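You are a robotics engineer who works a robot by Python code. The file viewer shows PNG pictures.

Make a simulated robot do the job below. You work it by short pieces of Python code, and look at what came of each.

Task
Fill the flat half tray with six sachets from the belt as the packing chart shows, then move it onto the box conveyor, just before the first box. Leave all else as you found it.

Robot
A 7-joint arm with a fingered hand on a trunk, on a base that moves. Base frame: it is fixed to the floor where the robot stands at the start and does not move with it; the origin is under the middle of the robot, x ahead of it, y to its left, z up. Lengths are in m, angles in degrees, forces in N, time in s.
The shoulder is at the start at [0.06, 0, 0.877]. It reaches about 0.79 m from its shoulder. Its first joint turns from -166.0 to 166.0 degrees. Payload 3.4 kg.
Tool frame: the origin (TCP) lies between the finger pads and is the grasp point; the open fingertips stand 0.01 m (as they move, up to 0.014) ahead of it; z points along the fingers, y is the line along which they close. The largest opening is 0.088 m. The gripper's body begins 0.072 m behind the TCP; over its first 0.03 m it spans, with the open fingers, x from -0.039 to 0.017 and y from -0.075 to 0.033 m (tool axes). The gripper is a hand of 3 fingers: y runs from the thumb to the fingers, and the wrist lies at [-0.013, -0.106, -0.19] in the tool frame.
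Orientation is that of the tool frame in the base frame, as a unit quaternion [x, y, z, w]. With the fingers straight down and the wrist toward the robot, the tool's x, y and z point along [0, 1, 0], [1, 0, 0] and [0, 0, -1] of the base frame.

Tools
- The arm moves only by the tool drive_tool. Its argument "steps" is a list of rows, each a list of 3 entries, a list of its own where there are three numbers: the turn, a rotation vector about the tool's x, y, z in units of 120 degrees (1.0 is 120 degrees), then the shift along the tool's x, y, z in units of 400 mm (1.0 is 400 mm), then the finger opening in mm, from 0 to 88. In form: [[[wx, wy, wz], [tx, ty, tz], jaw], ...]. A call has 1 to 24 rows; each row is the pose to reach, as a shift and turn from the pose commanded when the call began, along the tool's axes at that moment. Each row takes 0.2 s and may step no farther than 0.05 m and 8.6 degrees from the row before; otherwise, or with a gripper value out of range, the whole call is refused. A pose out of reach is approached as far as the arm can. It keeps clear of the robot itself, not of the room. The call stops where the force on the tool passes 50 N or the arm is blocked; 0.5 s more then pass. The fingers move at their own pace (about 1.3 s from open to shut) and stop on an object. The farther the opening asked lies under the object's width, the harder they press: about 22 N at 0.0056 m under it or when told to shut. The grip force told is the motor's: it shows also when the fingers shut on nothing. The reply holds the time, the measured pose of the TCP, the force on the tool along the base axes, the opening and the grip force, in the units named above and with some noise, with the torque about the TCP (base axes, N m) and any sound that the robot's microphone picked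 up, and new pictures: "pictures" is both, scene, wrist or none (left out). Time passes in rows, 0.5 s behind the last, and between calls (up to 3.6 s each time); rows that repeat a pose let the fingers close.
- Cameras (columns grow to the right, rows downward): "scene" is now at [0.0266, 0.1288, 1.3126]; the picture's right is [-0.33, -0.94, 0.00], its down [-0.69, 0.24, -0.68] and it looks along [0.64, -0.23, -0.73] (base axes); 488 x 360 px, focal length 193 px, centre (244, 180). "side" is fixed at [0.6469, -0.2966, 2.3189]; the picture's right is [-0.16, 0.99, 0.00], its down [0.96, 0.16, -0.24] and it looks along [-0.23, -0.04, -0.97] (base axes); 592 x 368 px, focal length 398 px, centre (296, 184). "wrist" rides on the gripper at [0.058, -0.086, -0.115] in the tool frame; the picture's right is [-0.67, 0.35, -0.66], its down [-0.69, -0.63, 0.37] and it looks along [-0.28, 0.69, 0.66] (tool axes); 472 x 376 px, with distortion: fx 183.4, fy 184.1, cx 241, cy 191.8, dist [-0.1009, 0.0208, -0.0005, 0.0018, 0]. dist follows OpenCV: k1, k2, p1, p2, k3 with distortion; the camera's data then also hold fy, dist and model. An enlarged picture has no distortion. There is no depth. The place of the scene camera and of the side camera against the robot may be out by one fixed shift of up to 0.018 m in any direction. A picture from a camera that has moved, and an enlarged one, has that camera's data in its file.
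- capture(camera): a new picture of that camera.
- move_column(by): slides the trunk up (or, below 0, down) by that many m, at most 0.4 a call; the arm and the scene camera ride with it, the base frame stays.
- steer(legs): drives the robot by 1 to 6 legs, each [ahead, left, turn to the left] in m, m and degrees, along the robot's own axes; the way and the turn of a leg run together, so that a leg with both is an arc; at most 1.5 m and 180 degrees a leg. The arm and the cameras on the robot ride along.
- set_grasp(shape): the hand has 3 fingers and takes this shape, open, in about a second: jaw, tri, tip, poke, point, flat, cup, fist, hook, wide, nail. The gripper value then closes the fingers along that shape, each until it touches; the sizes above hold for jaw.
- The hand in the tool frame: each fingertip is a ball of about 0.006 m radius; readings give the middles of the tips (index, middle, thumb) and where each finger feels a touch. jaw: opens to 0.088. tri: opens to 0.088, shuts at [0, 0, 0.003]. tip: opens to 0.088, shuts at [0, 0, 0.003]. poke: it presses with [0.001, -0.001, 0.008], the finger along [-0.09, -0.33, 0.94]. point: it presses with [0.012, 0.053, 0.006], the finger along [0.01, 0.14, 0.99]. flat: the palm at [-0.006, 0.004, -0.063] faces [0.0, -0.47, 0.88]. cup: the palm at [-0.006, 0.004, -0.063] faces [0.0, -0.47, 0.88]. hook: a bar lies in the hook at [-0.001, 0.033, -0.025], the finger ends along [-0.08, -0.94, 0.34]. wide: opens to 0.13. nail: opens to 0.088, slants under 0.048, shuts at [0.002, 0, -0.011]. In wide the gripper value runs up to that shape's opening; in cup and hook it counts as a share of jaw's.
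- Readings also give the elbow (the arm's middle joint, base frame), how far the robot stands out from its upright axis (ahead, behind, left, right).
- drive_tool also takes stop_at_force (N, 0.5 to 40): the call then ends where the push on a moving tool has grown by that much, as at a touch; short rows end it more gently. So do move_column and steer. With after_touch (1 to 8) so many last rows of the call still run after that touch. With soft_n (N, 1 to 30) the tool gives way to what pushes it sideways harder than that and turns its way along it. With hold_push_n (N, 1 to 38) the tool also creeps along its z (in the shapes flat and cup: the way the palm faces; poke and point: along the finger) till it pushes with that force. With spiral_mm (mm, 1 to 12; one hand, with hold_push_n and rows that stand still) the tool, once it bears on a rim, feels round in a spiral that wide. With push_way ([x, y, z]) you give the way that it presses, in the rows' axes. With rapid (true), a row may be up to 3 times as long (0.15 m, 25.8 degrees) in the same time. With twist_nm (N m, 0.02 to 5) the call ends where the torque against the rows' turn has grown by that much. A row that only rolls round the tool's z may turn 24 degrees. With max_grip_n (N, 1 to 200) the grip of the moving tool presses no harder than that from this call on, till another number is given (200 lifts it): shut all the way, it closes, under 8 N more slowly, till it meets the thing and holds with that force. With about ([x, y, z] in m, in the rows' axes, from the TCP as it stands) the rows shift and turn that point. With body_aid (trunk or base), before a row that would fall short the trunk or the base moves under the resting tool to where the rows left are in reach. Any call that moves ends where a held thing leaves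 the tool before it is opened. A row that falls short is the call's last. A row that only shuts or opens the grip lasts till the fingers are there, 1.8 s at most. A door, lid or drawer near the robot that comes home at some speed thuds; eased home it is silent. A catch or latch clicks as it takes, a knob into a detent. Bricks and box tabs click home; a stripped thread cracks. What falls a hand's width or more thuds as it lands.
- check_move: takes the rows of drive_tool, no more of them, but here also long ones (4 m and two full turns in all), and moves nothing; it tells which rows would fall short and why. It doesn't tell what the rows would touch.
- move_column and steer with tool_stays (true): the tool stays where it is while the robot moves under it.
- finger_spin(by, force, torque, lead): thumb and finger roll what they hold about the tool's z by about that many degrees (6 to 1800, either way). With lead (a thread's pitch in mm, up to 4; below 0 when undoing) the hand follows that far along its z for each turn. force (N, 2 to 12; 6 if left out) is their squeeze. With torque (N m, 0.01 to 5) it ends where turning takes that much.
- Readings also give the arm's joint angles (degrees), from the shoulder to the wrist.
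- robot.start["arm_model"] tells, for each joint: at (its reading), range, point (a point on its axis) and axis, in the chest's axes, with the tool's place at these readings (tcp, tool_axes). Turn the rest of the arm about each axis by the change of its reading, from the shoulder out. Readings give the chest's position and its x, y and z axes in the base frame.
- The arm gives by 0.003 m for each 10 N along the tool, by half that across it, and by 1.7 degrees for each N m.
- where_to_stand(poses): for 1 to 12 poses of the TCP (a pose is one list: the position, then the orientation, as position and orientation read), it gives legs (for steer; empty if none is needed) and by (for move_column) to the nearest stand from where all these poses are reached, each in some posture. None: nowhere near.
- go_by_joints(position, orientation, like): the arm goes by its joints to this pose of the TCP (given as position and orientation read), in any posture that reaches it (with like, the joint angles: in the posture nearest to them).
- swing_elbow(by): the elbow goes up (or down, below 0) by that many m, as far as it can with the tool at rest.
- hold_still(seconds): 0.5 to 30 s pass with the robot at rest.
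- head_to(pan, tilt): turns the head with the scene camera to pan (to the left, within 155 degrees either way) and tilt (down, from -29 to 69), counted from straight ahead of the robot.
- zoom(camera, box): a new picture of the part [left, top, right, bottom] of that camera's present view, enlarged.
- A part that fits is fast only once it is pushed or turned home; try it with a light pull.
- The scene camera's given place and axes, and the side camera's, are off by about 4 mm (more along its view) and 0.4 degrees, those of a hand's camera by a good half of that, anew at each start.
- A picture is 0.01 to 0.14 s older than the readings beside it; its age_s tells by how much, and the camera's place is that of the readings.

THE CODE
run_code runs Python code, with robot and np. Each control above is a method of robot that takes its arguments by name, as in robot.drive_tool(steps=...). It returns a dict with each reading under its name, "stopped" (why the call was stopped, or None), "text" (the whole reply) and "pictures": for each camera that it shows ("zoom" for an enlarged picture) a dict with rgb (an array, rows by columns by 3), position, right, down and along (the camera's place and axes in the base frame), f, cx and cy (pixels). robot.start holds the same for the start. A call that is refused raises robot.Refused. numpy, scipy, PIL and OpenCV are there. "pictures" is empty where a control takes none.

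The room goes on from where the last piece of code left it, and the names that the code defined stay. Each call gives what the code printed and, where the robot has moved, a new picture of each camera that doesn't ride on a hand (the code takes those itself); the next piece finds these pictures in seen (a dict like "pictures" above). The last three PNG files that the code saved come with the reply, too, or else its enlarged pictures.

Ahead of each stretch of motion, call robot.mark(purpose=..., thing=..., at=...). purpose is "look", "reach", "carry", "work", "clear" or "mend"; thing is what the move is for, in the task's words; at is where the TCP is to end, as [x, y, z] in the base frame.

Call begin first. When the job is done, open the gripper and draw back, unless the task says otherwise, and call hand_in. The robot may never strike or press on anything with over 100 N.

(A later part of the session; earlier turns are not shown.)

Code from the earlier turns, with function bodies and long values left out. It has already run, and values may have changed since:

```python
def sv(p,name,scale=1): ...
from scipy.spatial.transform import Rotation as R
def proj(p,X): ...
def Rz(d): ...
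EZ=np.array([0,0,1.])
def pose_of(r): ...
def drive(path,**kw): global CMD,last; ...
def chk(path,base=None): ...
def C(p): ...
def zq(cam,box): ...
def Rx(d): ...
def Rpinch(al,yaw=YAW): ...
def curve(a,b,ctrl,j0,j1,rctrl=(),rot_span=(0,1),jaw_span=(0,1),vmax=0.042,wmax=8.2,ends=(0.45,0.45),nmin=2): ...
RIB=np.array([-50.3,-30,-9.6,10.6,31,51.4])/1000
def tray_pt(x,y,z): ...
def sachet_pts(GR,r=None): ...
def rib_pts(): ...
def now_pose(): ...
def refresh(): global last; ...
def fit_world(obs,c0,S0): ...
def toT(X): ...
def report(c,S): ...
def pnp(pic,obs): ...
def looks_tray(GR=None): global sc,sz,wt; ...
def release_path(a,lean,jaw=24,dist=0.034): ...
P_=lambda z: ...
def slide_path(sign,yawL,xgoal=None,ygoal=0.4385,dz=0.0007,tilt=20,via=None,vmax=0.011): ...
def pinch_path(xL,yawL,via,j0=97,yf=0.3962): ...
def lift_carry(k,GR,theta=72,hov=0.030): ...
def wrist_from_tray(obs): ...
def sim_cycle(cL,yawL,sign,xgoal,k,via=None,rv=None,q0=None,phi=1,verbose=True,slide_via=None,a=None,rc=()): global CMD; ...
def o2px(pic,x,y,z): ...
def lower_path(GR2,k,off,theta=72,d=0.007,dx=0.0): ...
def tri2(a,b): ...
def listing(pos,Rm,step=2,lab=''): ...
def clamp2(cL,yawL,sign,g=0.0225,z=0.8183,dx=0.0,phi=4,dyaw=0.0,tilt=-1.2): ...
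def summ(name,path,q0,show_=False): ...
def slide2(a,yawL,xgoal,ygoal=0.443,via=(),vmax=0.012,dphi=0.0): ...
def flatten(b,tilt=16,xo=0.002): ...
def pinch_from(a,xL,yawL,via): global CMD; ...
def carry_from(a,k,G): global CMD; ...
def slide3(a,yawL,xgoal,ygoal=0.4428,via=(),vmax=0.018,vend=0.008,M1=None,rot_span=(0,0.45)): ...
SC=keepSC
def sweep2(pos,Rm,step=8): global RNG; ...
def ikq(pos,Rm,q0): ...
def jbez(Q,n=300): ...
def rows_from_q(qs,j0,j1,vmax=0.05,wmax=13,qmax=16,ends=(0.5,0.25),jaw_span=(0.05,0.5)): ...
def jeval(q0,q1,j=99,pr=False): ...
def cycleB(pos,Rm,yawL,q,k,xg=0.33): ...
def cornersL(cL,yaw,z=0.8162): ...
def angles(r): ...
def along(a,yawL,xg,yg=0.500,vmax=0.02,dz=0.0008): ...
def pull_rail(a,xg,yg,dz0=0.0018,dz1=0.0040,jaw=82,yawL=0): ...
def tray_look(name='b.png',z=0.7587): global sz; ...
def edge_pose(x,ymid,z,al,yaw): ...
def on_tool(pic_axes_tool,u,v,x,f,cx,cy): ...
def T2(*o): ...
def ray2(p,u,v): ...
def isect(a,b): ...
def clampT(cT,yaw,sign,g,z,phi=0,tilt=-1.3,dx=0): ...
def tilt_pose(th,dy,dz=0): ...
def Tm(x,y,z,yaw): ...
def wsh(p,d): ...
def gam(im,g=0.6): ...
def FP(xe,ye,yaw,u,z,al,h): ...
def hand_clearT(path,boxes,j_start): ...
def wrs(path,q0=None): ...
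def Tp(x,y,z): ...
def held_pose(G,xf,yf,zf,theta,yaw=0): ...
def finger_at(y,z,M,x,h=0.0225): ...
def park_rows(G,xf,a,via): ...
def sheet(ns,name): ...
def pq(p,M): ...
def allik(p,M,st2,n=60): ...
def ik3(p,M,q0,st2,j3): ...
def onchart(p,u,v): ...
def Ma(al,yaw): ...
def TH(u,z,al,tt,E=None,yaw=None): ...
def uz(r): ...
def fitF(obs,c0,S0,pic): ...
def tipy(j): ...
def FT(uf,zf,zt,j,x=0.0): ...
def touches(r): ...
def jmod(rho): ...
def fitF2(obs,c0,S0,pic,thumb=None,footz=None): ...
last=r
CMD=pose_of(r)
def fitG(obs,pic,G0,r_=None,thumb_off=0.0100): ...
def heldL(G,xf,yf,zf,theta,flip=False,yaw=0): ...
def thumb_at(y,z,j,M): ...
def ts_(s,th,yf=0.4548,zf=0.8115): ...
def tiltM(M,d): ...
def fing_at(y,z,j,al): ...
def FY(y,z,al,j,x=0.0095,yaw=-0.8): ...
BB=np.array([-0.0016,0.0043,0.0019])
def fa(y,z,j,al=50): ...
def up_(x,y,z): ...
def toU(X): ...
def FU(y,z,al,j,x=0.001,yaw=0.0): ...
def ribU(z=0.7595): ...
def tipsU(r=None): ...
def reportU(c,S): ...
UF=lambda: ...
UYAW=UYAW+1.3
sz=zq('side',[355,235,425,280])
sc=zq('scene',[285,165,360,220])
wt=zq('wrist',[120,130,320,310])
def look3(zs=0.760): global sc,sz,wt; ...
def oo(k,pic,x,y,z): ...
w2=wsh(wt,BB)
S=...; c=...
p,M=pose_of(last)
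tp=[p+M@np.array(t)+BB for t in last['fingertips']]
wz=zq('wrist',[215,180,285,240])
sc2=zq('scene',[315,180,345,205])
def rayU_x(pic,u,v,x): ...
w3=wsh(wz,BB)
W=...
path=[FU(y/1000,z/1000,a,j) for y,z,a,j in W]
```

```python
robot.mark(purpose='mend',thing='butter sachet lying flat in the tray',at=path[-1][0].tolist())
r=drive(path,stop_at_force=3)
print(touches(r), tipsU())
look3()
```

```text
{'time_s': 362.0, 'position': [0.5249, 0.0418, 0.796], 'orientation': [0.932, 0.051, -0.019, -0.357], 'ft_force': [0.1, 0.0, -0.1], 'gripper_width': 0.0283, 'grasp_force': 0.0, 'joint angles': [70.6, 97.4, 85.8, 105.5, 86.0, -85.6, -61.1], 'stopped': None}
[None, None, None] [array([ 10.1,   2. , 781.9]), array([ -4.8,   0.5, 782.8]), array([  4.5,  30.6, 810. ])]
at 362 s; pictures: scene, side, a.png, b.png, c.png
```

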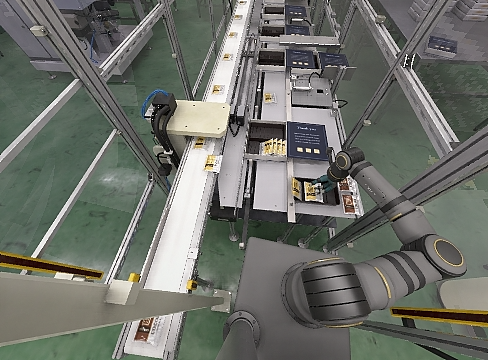

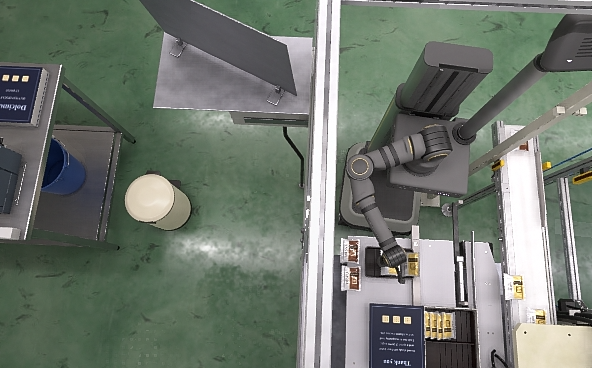

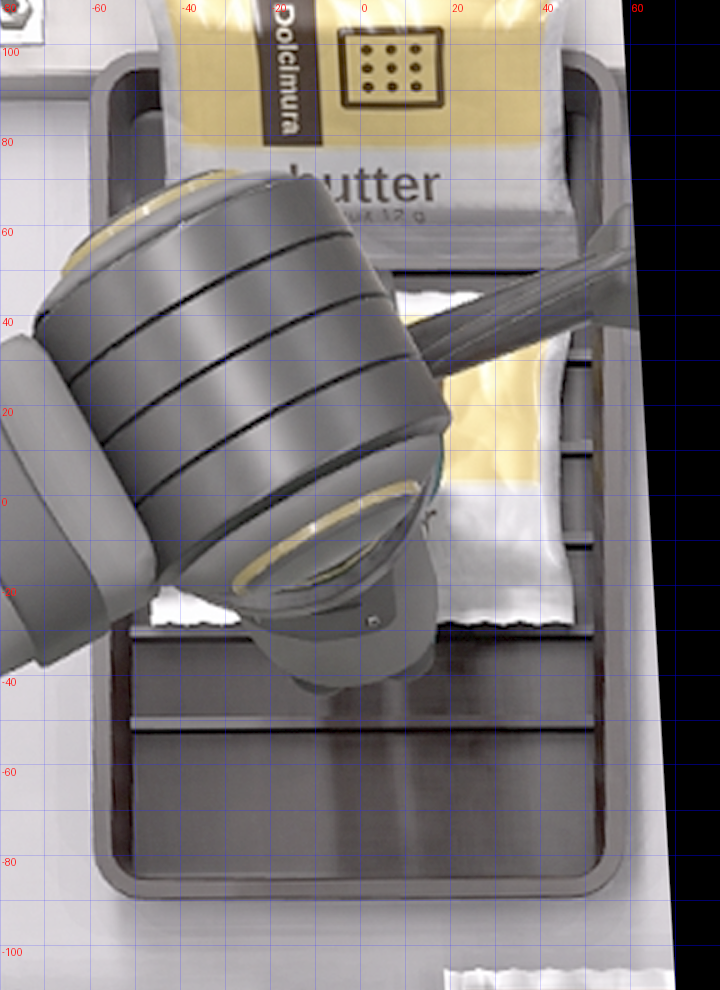

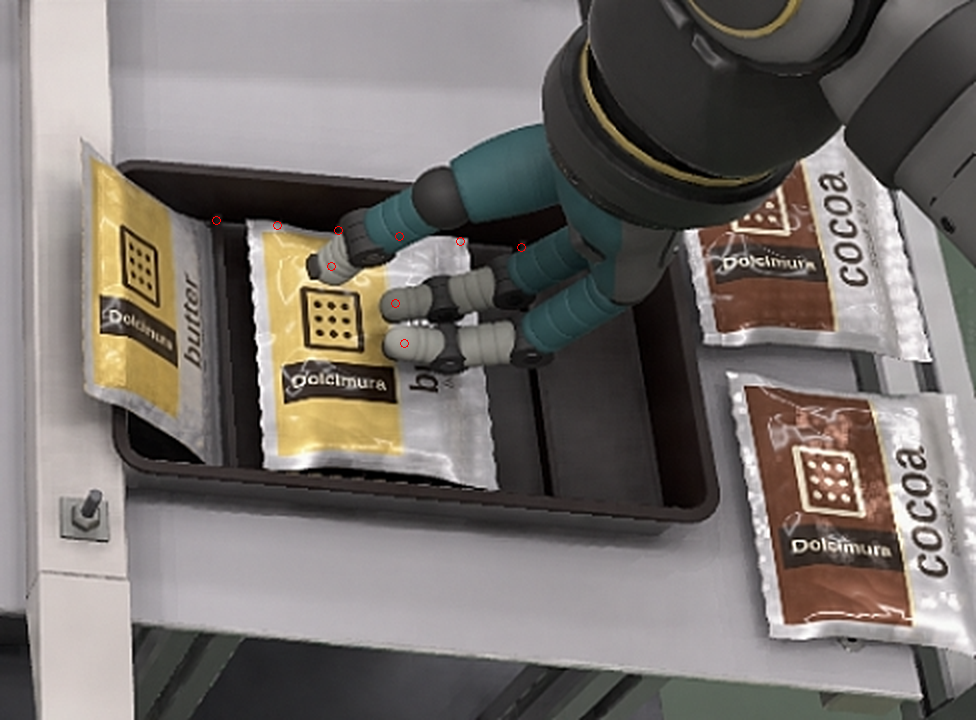

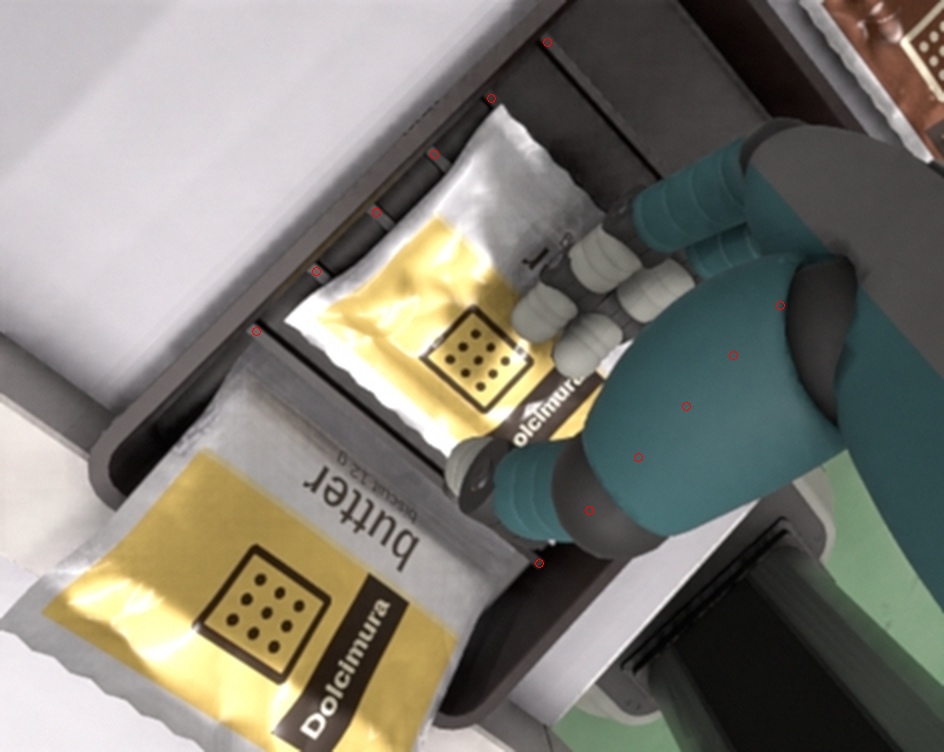

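```python
sc2=zq('scene',[310,178,342,202]); sv(sc2,'b.png',2)
wz=zq('wrist',[215,180,295,244]); sv(wz,'a.png',2)
w2=wsh(wt,BB)
c,S=fit_world([oo('w-',sz,-46.5,-28.5,.76),oo('w+',sz,47.5,-28.5,.76),('c+',sc,247,219),('c-',sc,264,469),('w-',sc,497,489),('w+',w2,500,105),('c+',w2,286,319)],up_(0,0,0.766),Rz(UYAW))
reportU(c,S)
c1,S1=fit_world([('c+',w2,-2,622),('w+',w2,250,348),('c+',sc,80,138),('c-',sc,85,397)],up_(0,0.078,0.78),Rz(UYAW)@Rx(43))
reportU(c1,S1)
```

```text
res [-0.1  0.8 -0.1  0.1 -0.2  0.3 -0.3 -0.4  0.1  0.1  0.7  0.1  0.1  0.4]
c+ [ 47.7  43.2 765.8]
c- [-45.3  43.1 765.8]
w+ [ 47.8 -29.8 766. ]
w- [-45.2 -29.9 766. ]
tilt 0.2
res [ 0.7  0.6 -0.4 -0.7  0.   0.7 -0.3 -1.2]
c+ [ 48.4 106.5 803.8]
c- [-44.6 107.1 802.9]
w+ [ 48.6  58.4 748.9]
w- [-44.4  59.  748. ]
tilt 48.8
at 362 s; pictures: b.png, a.png
```

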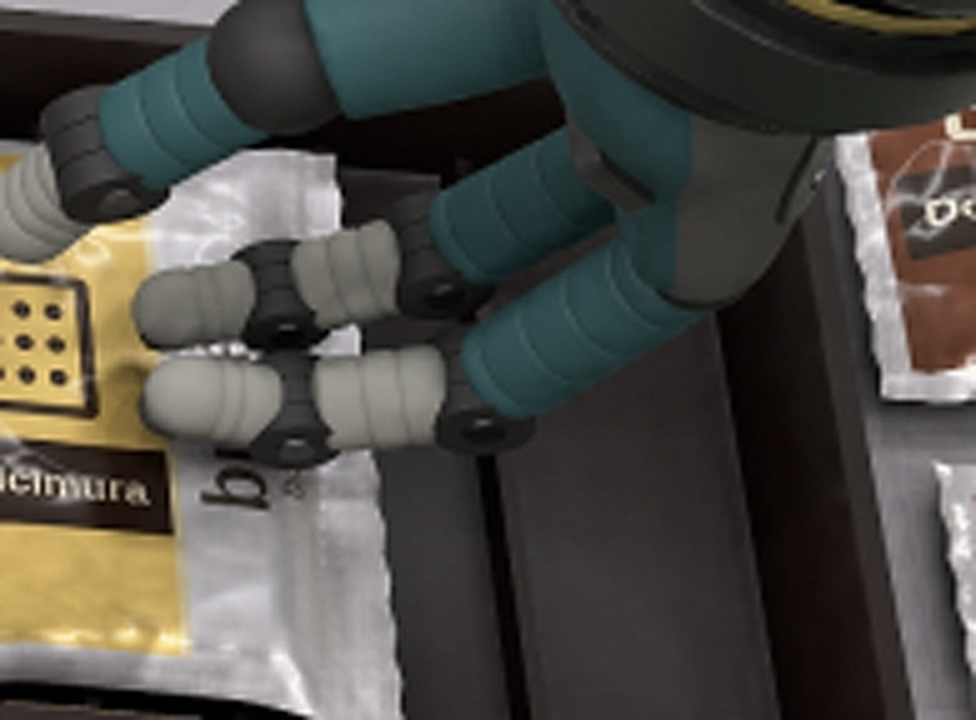

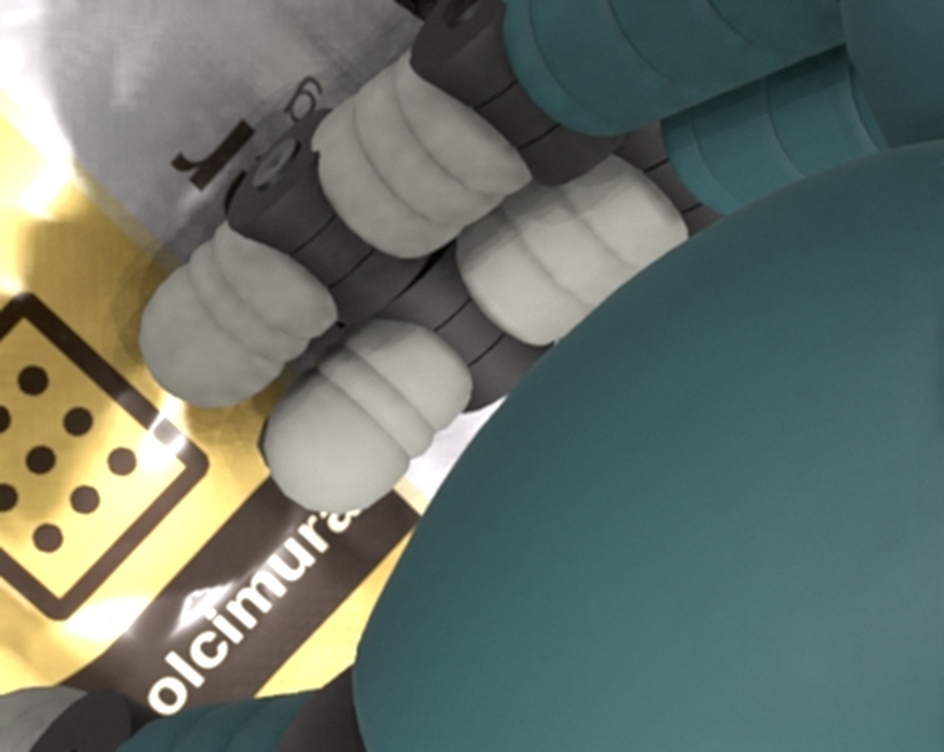

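```python
w3=wsh(wz,BB)
def TU(*o):
    X=T2(*o); X=X[0] if isinstance(X,tuple) else X
    return (toU(X)*1000).round(1)
print('idx ball',TU((w3,213,330),(sc2,172,308)),'mid ball',TU((w3,337,440),(sc2,182,397)))
print('idx DIP top line',TU((w3,325,233),(sc2,282,272)),'mid DIP top',TU((w3,465,305),(sc2,297,372)))
print('idx PIP top',TU((w3,520,85),(sc2,418,232)))
for x in (-0.011,-0.012,-0.013): print('mid DIP',rayU_x(sc2,293,443,x),'PIP',rayU_x(sc2,484,431,x-0.001))
for x in (0.003,0.004): print('idx DIP',rayU_x(sc2,287,331,x),'PIP',rayU_x(sc2,446,294,x-0.001))
for x in (0.016,0.017): print('idx DIP w',rayU_x(w3,272,162,x),'PIP',rayU_x(w3,462,8,x))
```

```text
idx ball [  9.3   1.6 782.5] mid ball [ -4.8   1.3 782.1]
idx DIP top line [ 11.2 -10.1 791.9] mid DIP top [ -2.3 -13.1 787.6]
idx PIP top [ 12.5 -25.6 803.1]
mid DIP [-11.  -12.7 783.1] PIP [-12.  -35.1 792.8]
mid DIP [-12.  -12.  784.8] PIP [-13.  -34.3 794.5]
mid DIP [-13.  -11.4 786.5] PIP [-14.  -33.6 796.2]
idx DIP [  3.  -11.2 789.5] PIP [  2.  -27.5 804.6]
idx DIP [  4.  -11.8 787.9] PIP [  3.  -28.1 803. ]
idx DIP w [ 16.  -10.9 784.8] PIP [ 16.  -28.5 792.3]
idx DIP w [ 17.  -10.7 788.2] PIP [ 17.  -27.9 795.6]
at 362 s; pictures: none, as the robot has not moved
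```

```python
print(last['fingertips'])
def Ry_(d): return R.from_euler('y',d,degrees=True).as_matrix()
ft28=np.array(last['fingertips'])
def FI(y,z,al,j,x=0.008,yaw=0.0,roll=0.0):
    "tool pose with the INDEX ball at U(x,y,z); for openings near 28"
    M=Rz(UYAW+yaw)@Ry_(roll)@Rpinch(al,0); t=ft28[0]+[0,(j-28.3)/2000,0]
    return (up_(x,y,z)-M@t-BB,M,j)
def tips_of(w):
    ft=ft28+np.array([[0,1,0],[0,1,0],[0,-1,0]])*(w[2]-28.3)/2000
    return [(toU(w[0]+w[1]@t+BB)*1000).round(1) for t in ft]
W=[(-3,784,50,32,0.5),(-14,786,55,32,1.5),(-27,785,60,32,3),(-35.5,779.5,64,32,4),(-38,772,65,32,4),(-36.5,768,65,32,4),(-31,767.5,65,32,4),(-25,767.3,65,32,4),(-21,767.2,65,32,4),(-19.3,767.2,65,32,4)]
path=[FI(y/1000,z/1000,a,j,yaw=q,roll=q) for y,z,a,j,q in W]
for w in path: print(tips_of(w))
print(chk(path)); qs=wrs(path)
```

```text
[[0.0058, 0.0199, 0.0037], [-0.0091, 0.0203, 0.002], [0.0004, -0.0202, 0.0019]]
[array([  8.,  -3., 784.]), array([ -6.9,  -4.5, 785.2]), array([  2.6,  29.3, 813.6])]
[array([  8., -14., 786.]), array([ -6.8, -15.7, 787.6]), array([  2.4,  20.7, 812.7])]
[array([  8., -27., 785.]), array([ -6.7, -29. , 787.1]), array([  1.9,   9.8, 808.7])]
[array([  8. , -35.5, 779.5]), array([ -6.7, -37.6, 781.9]), array([  1.4,   2.7, 800.6])]
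[array([  8., -38., 772.]), array([ -6.7, -40.1, 774.4]), array([  1.3,   0.6, 792.5])]
[array([  8. , -36.5, 768. ]), array([ -6.7, -38.6, 770.4]), array([  1.3,   2.1, 788.5])]
[array([  8. , -31. , 767.5]), array([ -6.7, -33.1, 769.9]), array([  1.3,   7.6, 788. ])]
[array([  8. , -25. , 767.3]), array([ -6.7, -27.1, 769.7]), array([  1.3,  13.6, 787.8])]
[array([  8. , -21. , 767.2]), array([ -6.7, -23.1, 769.6]), array([  1.3,  17.6, 787.7])]
[array([  8. , -19.3, 767.2]), array([ -6.7, -21.4, 769.6]), array([  1.3,  19.3, 787.7])]
every row is in reach
fingertips at the last pose, as now bent (base frame): [[0.531, 0.011, 0.765], [0.517, 0.008, 0.767], [0.521, 0.045, 0.784]]
min wrist y -0.003, elbow y -0.159
at 362 s; pictures: scene, side
```

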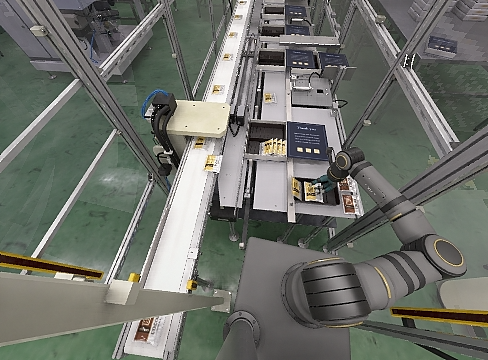

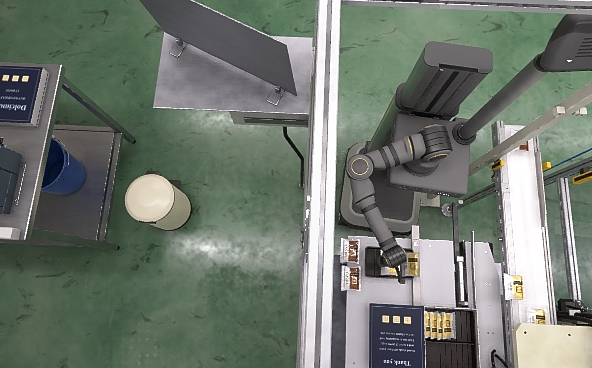

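```python
path=[FI(y/1000,z/1000,a,j,x=0.006,yaw=q*0.7,roll=q*0.8) for y,z,a,j,q in W]
robot.mark(purpose='mend',thing='butter sachet lying flat in the tray',at=path[-1][0].tolist())
r=drive(path,stop_at_force=3)
print(touches(r), tipsU())
look3()
```

```text
{'time_s': 365.2, 'position': [0.5212, 0.026, 0.7771], 'orientation': [0.973, 0.068, -0.044, -0.216], 'ft_force': [-1.6, 0.2, 0.3], 'gripper_width': 0.0306, 'grasp_force': 0.0, 'joint angles': [63.4, 92.8, 79.8, 105.9, 76.6, -90.3, -55.2], 'stopped': None}
[None, None, None] [array([  3.5, -18.8, 766.2]), array([-10. , -19.6, 767.3]), array([ -2. ,  21.5, 788. ])]
at 366 s; pictures: scene, side, a.png, b.png, c.png
```

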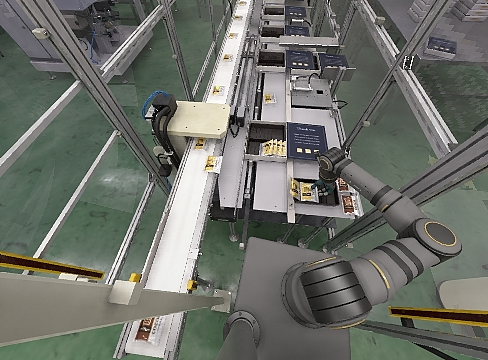

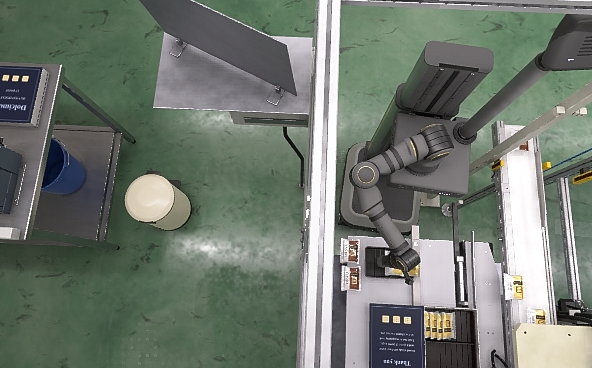

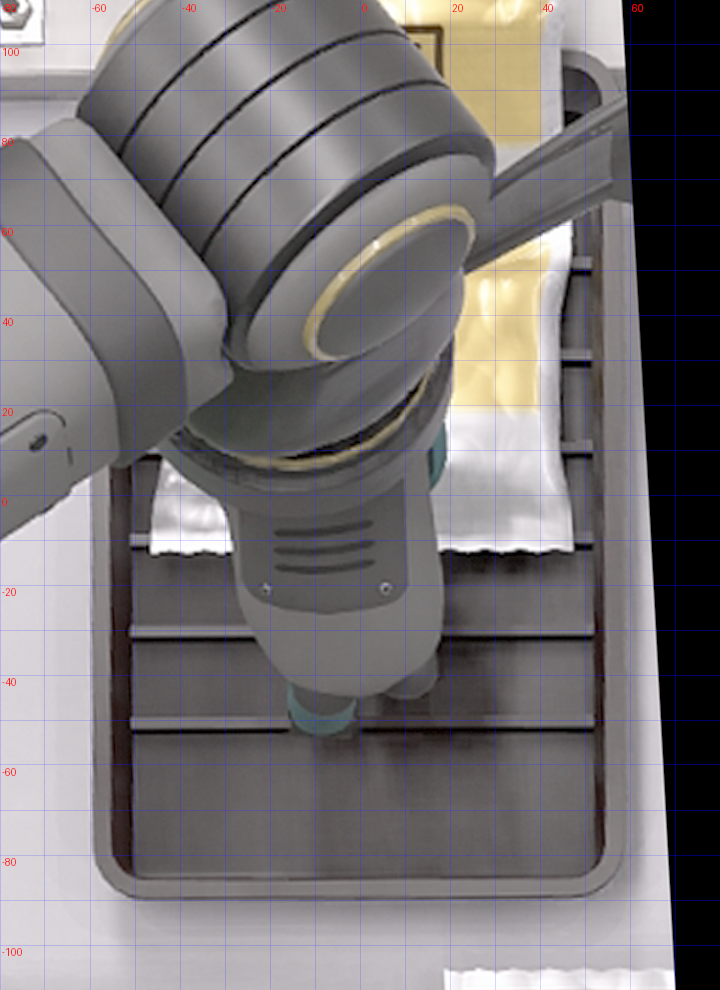

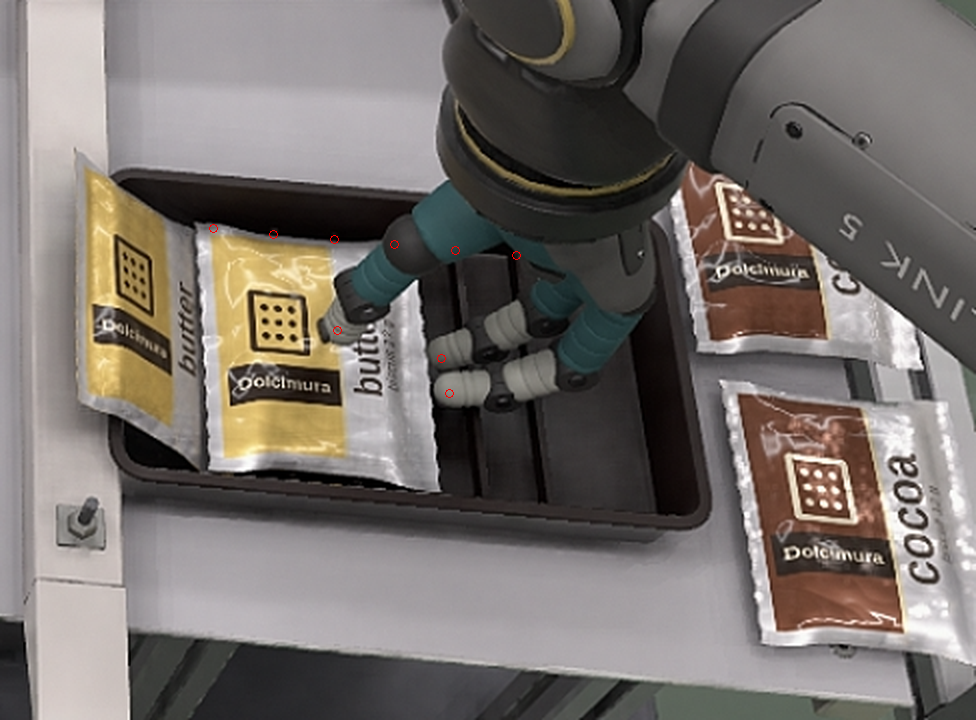

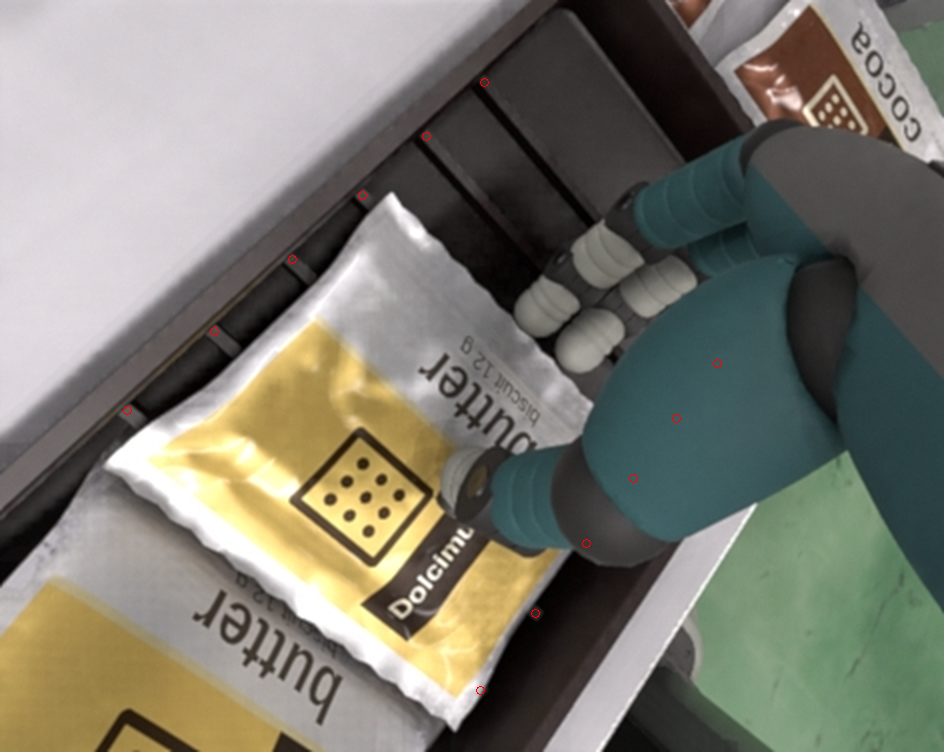

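```python
p,M=pose_of(last); print((p-CMD[0])*1000, np.degrees(R.from_matrix(M@CMD[1].T).as_rotvec()), last['fingertips'])
w2=wsh(wt,BB)
c,S=fit_world([oo('w-',sz,-46.7,-13,.76),oo('w+',sz,47.4,-12.3,.76),('c+',sc,194,222),('c-',sc,208,472),('w-',sc,440,492),('w+',w2,391,193),('c+',w2,104,463),('c-',w2,456,731)],up_(0,0.02,0.766),Rz(UYAW))
reportU(c,S)
sc2=zq('scene',[305,178,337,202]); sv(sc2,'b.png',2)
wz=zq('wrist',[215,180,295,244]); sv(wz,'a.png',2)
```

```text
[-1.2006  0.2946 -1.0495] [ 0.2711  0.0668 -0.1469] [[0.0045, 0.0217, 0.0037], [-0.009, 0.0217, 0.0033], [-0.0003, -0.0242, 0.0015]]
res [ 0.5  0.6 -0.  -0.2  0.3  0.7  0.4 -0.5  0.1  0.4  0.3 -0.4 -0.3  0.5 -0.1 -0.2]
c+ [ 47.1  59.5 766.7]
c- [-45.9  59.2 767. ]
w+ [ 47.3 -13.5 765.6]
w- [-45.7 -13.8 765.9]
tilt 0.9
at 370 s; pictures: b.png, a.png
```

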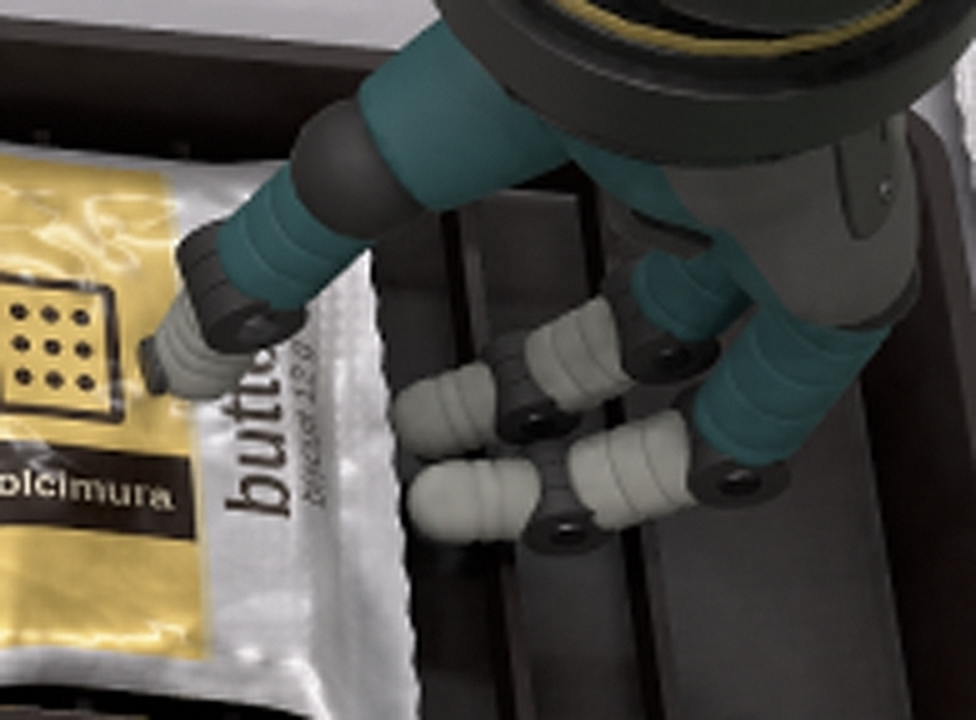

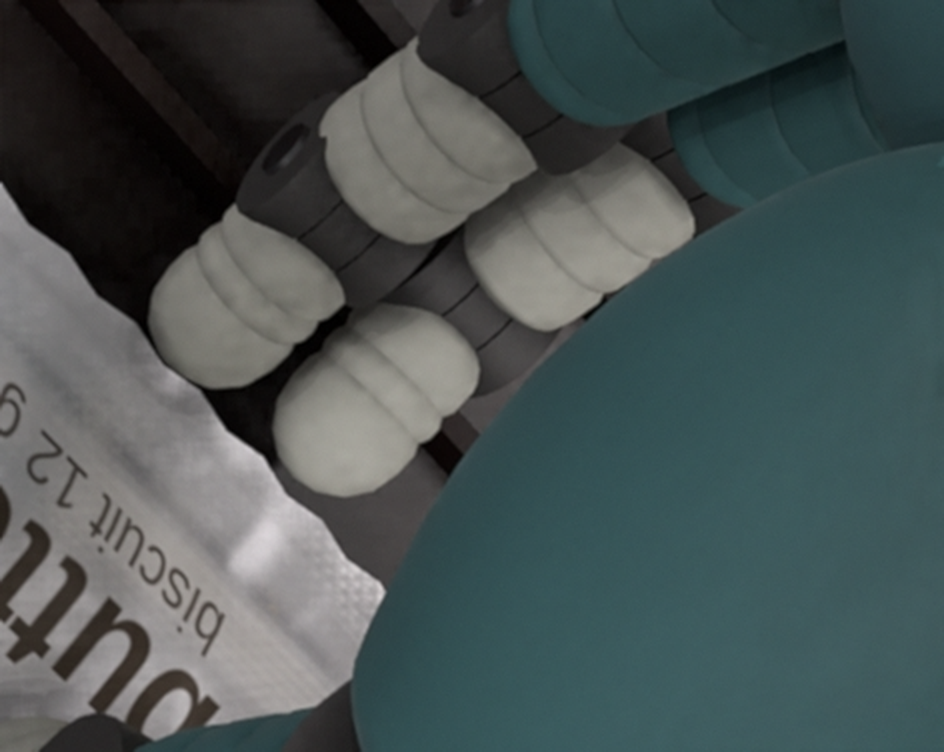

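```python
W=[(-20.7,765.8,65,32,4),(-20.3,763.4,65,32,4),(-18.8,762.2,65,32,4),(-17.2,762.6,65,32,4),(-15.9,764.7,65,32,4),(-14.0,767.0,65,32,4),(-11.5,769.3,64,32,3.7),(-8,773,62,32,3),(-4,778,58,32,2),(0,783,54,32,1.2),(4.5,787,49.5,32,0.5),(8.5,789.3,46,32,0),(11,790,44,32,0)]
path=[FI(y/1000,z/1000,a,j,x=0.0065,yaw=q*0.7,roll=q*0.8) for y,z,a,j,q in W]
print(chk(path)); qs=wrs(path)
robot.mark(purpose='mend',thing='butter sachet lying flat in the tray',at=path[-1][0].tolist())
r=drive(path,stop_at_force=3.5)
print(touches(r), tipsU())
look3()
```

```text
every row is in reach
fingertips at the last pose, as now bent (base frame): [[0.527, 0.039, 0.787], [0.513, 0.037, 0.787], [0.518, 0.068, 0.821]]
min wrist y -0.013, elbow y -0.160
{'time_s': 376.8, 'position': [0.5192, 0.0501, 0.8045], 'orientation': [0.92, 0.05, -0.021, -0.389], 'ft_force': [0.2, 0.0, 0.3], 'gripper_width': 0.0307, 'grasp_force': 0.1, 'joint angles': [71.8, 99.6, 86.8, 105.8, 87.7, -85.4, -62.3], 'stopped': None}
[None, None, None] [array([  4. ,  10.7, 788.3]), array([ -9.5,  10.4, 788.5]), array([ -0.9,  41.1, 822.7])]
at 377 s; pictures: scene, side, a.png, b.png, c.png
```

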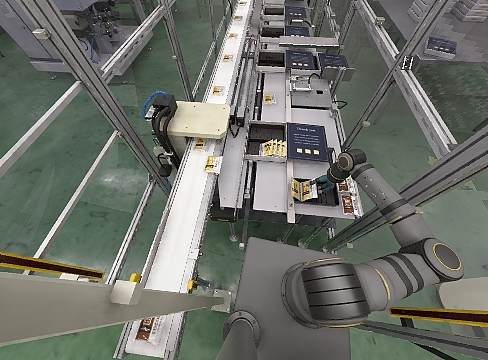

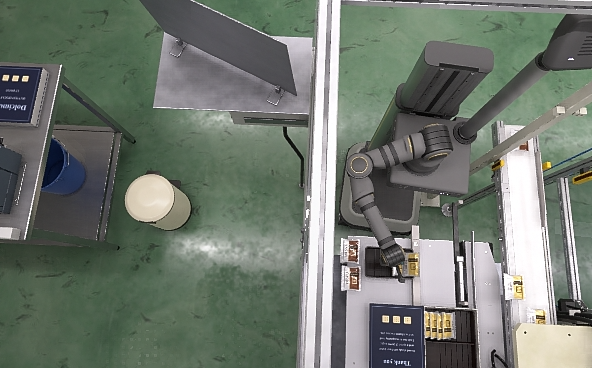

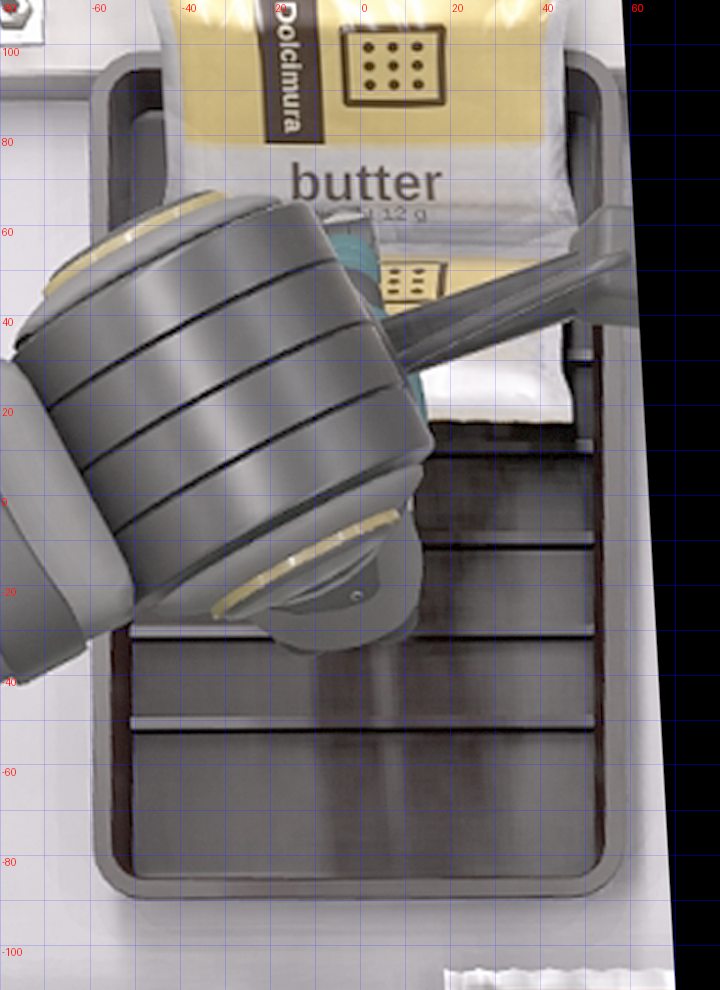

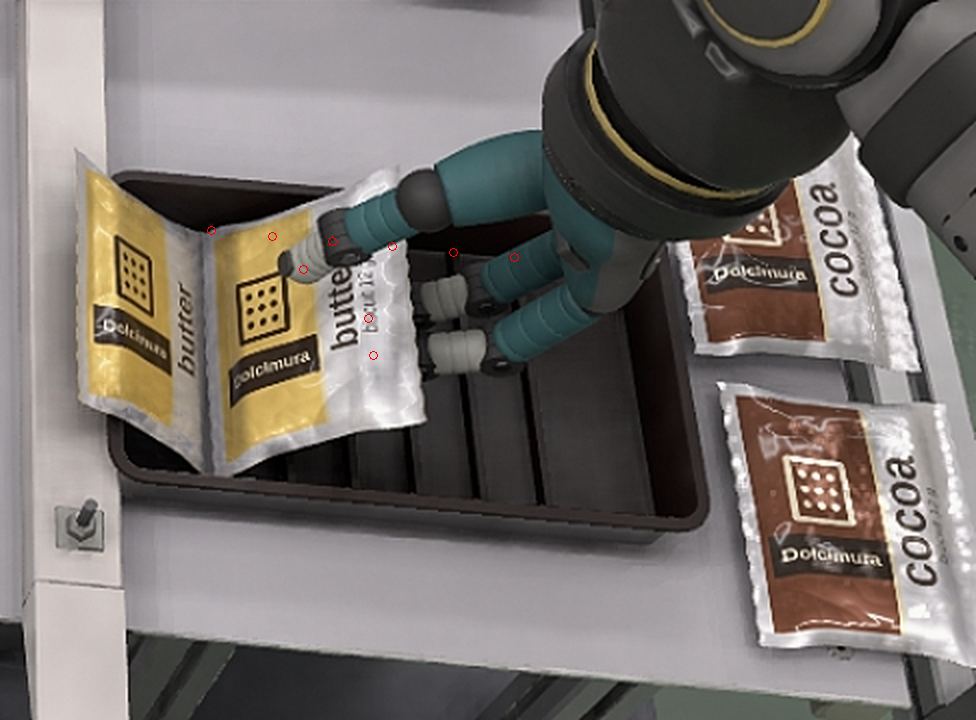

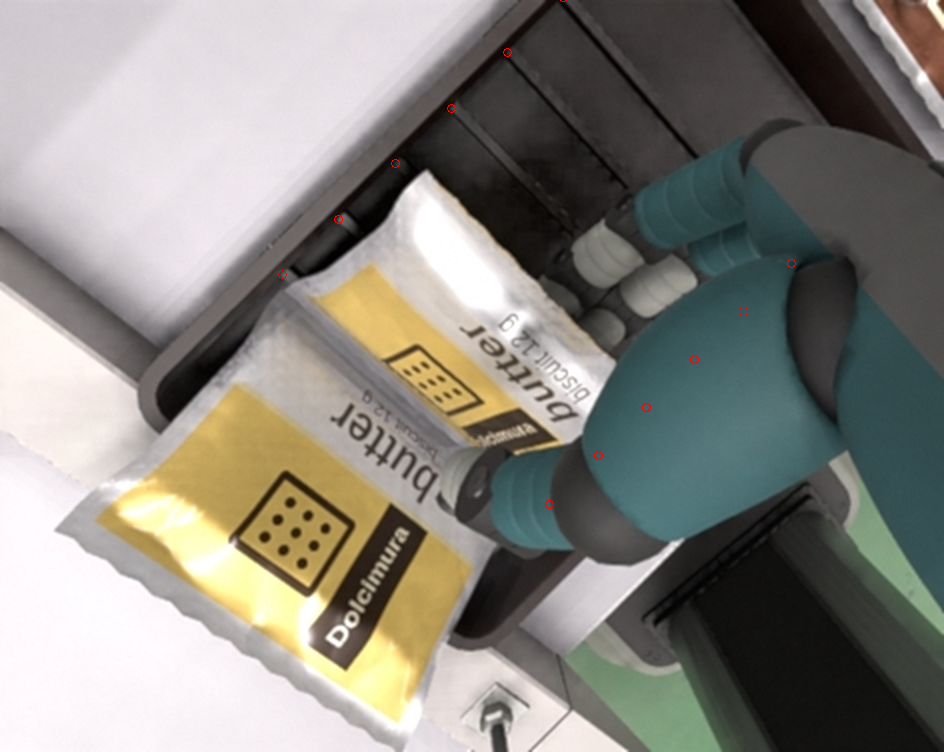

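```python
w2=wsh(wt,BB)
c,S=fit_world([oo('w+',sz,47,16,.76),('w+',sc,398,164),('c-',sc,220,477),('w-',sc,427,424),('w+',w2,426,171),('c+',w2,282,290),('c+',sc,207,234)],up_(0,0.03,0.785),Rz(UYAW)@Rx(-40))
reportU(c,S)
p,M=pose_of(last); tp=[p+M@np.array(t)+BB for t in last['fingertips']]
print([(S.T@(t-c)*1000).round(1) for t in tp])
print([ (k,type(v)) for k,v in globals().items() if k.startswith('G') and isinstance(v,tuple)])
for k in [k for k,v in globals().items() if k.startswith('G') and isinstance(v,tuple)]:
    v=globals()[k]
    try: print(k,(v[0]*1000).round(1),np.degrees(np.arctan2(v[1][1,1],v[1][2,1])).round(1))
    except Exception as e: pass
```

```text
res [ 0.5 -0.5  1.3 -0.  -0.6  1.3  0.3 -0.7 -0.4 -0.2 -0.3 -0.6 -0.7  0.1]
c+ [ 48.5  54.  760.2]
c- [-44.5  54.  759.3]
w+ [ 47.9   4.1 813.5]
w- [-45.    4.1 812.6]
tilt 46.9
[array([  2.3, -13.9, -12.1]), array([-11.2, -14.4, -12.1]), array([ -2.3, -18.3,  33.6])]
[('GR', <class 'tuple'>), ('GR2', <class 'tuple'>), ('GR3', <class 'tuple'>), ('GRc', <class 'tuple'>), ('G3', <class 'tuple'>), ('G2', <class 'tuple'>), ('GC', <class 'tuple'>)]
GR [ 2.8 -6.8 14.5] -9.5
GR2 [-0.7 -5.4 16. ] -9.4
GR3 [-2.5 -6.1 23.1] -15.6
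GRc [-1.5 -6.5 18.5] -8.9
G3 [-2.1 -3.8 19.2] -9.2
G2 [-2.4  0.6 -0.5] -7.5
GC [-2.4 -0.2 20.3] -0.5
at 377 s; pictures: none, as the robot has not moved
```

```python
a=FI(0.011,0.790,47,24,x=0.0065); b=FI(0.011,0.790,50,16,x=0.0065); cc=FI(0.011,0.790,51,11,x=0.0065)
path=[a,b,(cc[0],cc[1],0),(cc[0],cc[1],0)]
robot.mark(purpose='reach',thing='butter sachet for place 1',at=cc[0].tolist())
r=drive(path,max_grip_n=4)
print(touches(r), tipsU())
look3()
```

```text
{'time_s': 378.5, 'position': [0.5213, 0.0454, 0.7977], 'orientation': [0.942, 0.051, -0.019, -0.332], 'ft_force': [0.1, -0.3, 0.3], 'gripper_width': 0.0068, 'grasp_force': 1.8, 'joint angles': [69.6, 96.7, 84.6, 107.3, 83.6, -86.0, -58.1], 'stopped': None}
[[0.0055, 0.0028, 0.0033], [-0.0091, 0.0031, 0.0041], [0.0006, -0.0081, 0.0029]] [array([  6.3,  13.6, 791.3]), array([ -8. ,  14.3, 791.9]), array([  0.8,  29.4, 805.1])]
at 379 s; pictures: scene, side, a.png, b.png, c.png
```

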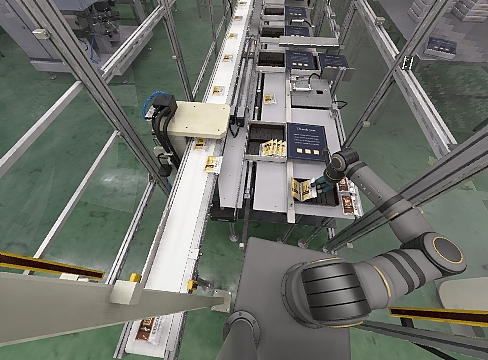

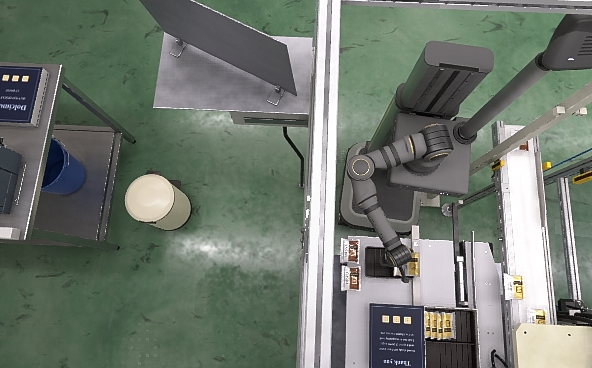

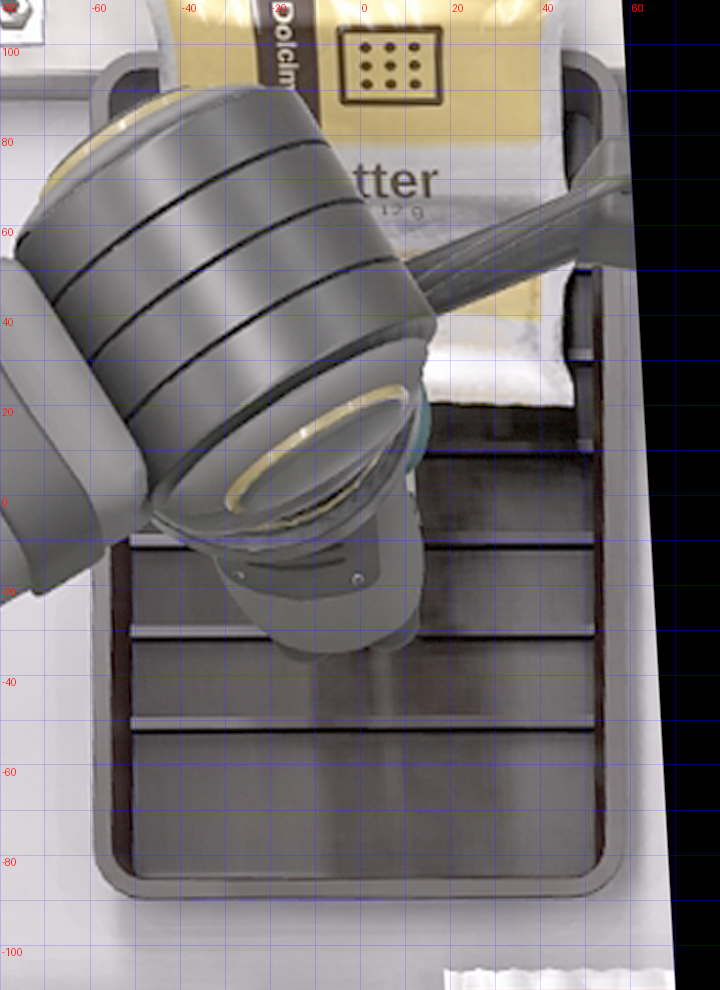

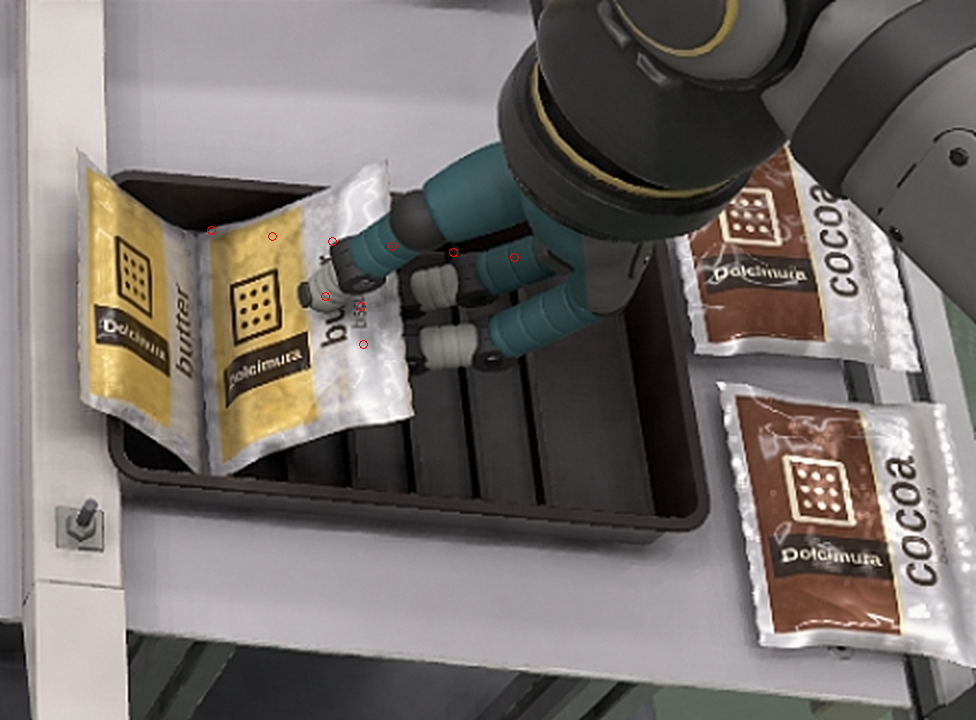

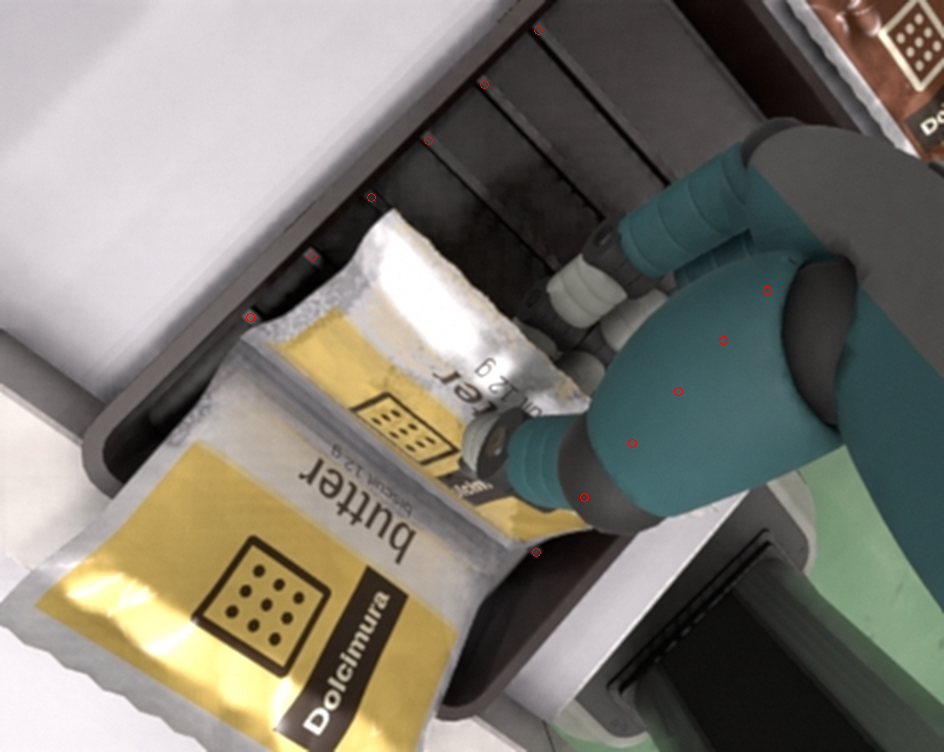

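```python
w2=wsh(wt,BB)
c,S=fit_world([oo('w+',sz,47,19.5,.76),('w+',sc,387,159),('c-',sc,214,476),('w-',sc,413,415),('w+',w2,392,208),('c+',w2,243,334),('c+',sc,203,233)],up_(0,0.03,0.785),Rz(UYAW)@Rx(-48))
reportU(c,S)
def toG(c,S,r=None):
    p,M=pose_of(r or last); G=(M.T@(c-p-BB),M.T@S); print('G',(G[0]*1000).round(1),'angle',np.degrees(np.arctan2(G[1][1,1],G[1][2,1])).round(1),'x axis',G[1][:,0].round(3)); return G
def heldU(G,xf,yf,zf,theta,yaw=0):
    S=Rz(UYAW+yaw)@Rx(-theta); cen=up_(xf,yf,zf)-S[:,1]*0.0365; M=S@G[1].T; return (cen-M@G[0]-BB,M)
def cornersU(w,G,keys=('c+','c-')): return [(toU(w[0]+BB+w[1]@(G[0]+G[1]@np.array(SC[k])))*1000).round(1) for k in keys]
G=toG(c,S)
hov=heldU(G,0,RIB[0]-0.0013-0.007,0.773,70)
p0=CMD[0]; u=Rz(UYAW)@np.array([0,-0.5,0.86])
path=curve(CMD,hov,[p0+u*0.025,hov[0]+EZ*0.012+Rz(UYAW)@[0,0.02,0]],0,0,vmax=0.022,wmax=4,ends=(0.3,0.3))
for w in path: print(cornersU(w,G))
print(chk(path)); qs=wrs(path)
```

```text
res [ 1.6  0.6  1.  -0.3 -0.7  0.9  0.4 -0.2  1.2 -0.6  0.1 -0.7 -0.9  0.3]
c+ [ 49.3  55.2 758.9]
c- [-43.7  55.8 758.8]
w+ [ 48.9   8.2 814.8]
w- [-44.1   8.8 814.6]
tilt 49.9
G [ 1.7 -2.6 18.6] angle -1.2 x axis [ 1.     0.005 -0.008]
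[array([ 49.1,  50.5, 762.9]), array([-43.9,  51.3, 762.7])]
[array([ 48.9,  39.4, 769. ]), array([-44.1,  40.1, 768.7])]
[array([ 48.4,  20.9, 774.6]), array([-44.6,  21.5, 774.4])]
[array([ 47.8,   1.1, 778.1]), array([-45.2,   1.6, 777.9])]
[array([ 47.3, -19.3, 779.5]), array([-45.7, -19. , 779.4])]
[array([ 46.8, -39.6, 778.5]), array([-46.2, -39.5, 778.4])]
[array([ 46.5, -53.2, 775.4]), array([-46.5, -53.2, 775.4])]
[array([ 46.5, -58.6, 773. ]), array([-46.5, -58.6, 773. ])]
every row is in reach
fingertips at the last pose, as now bent (base frame): [[0.535, -0.057, 0.816], [0.521, -0.058, 0.816], [0.528, -0.039, 0.824]]
min wrist y -0.015, elbow y -0.164
at 379 s; pictures: scene, side
```

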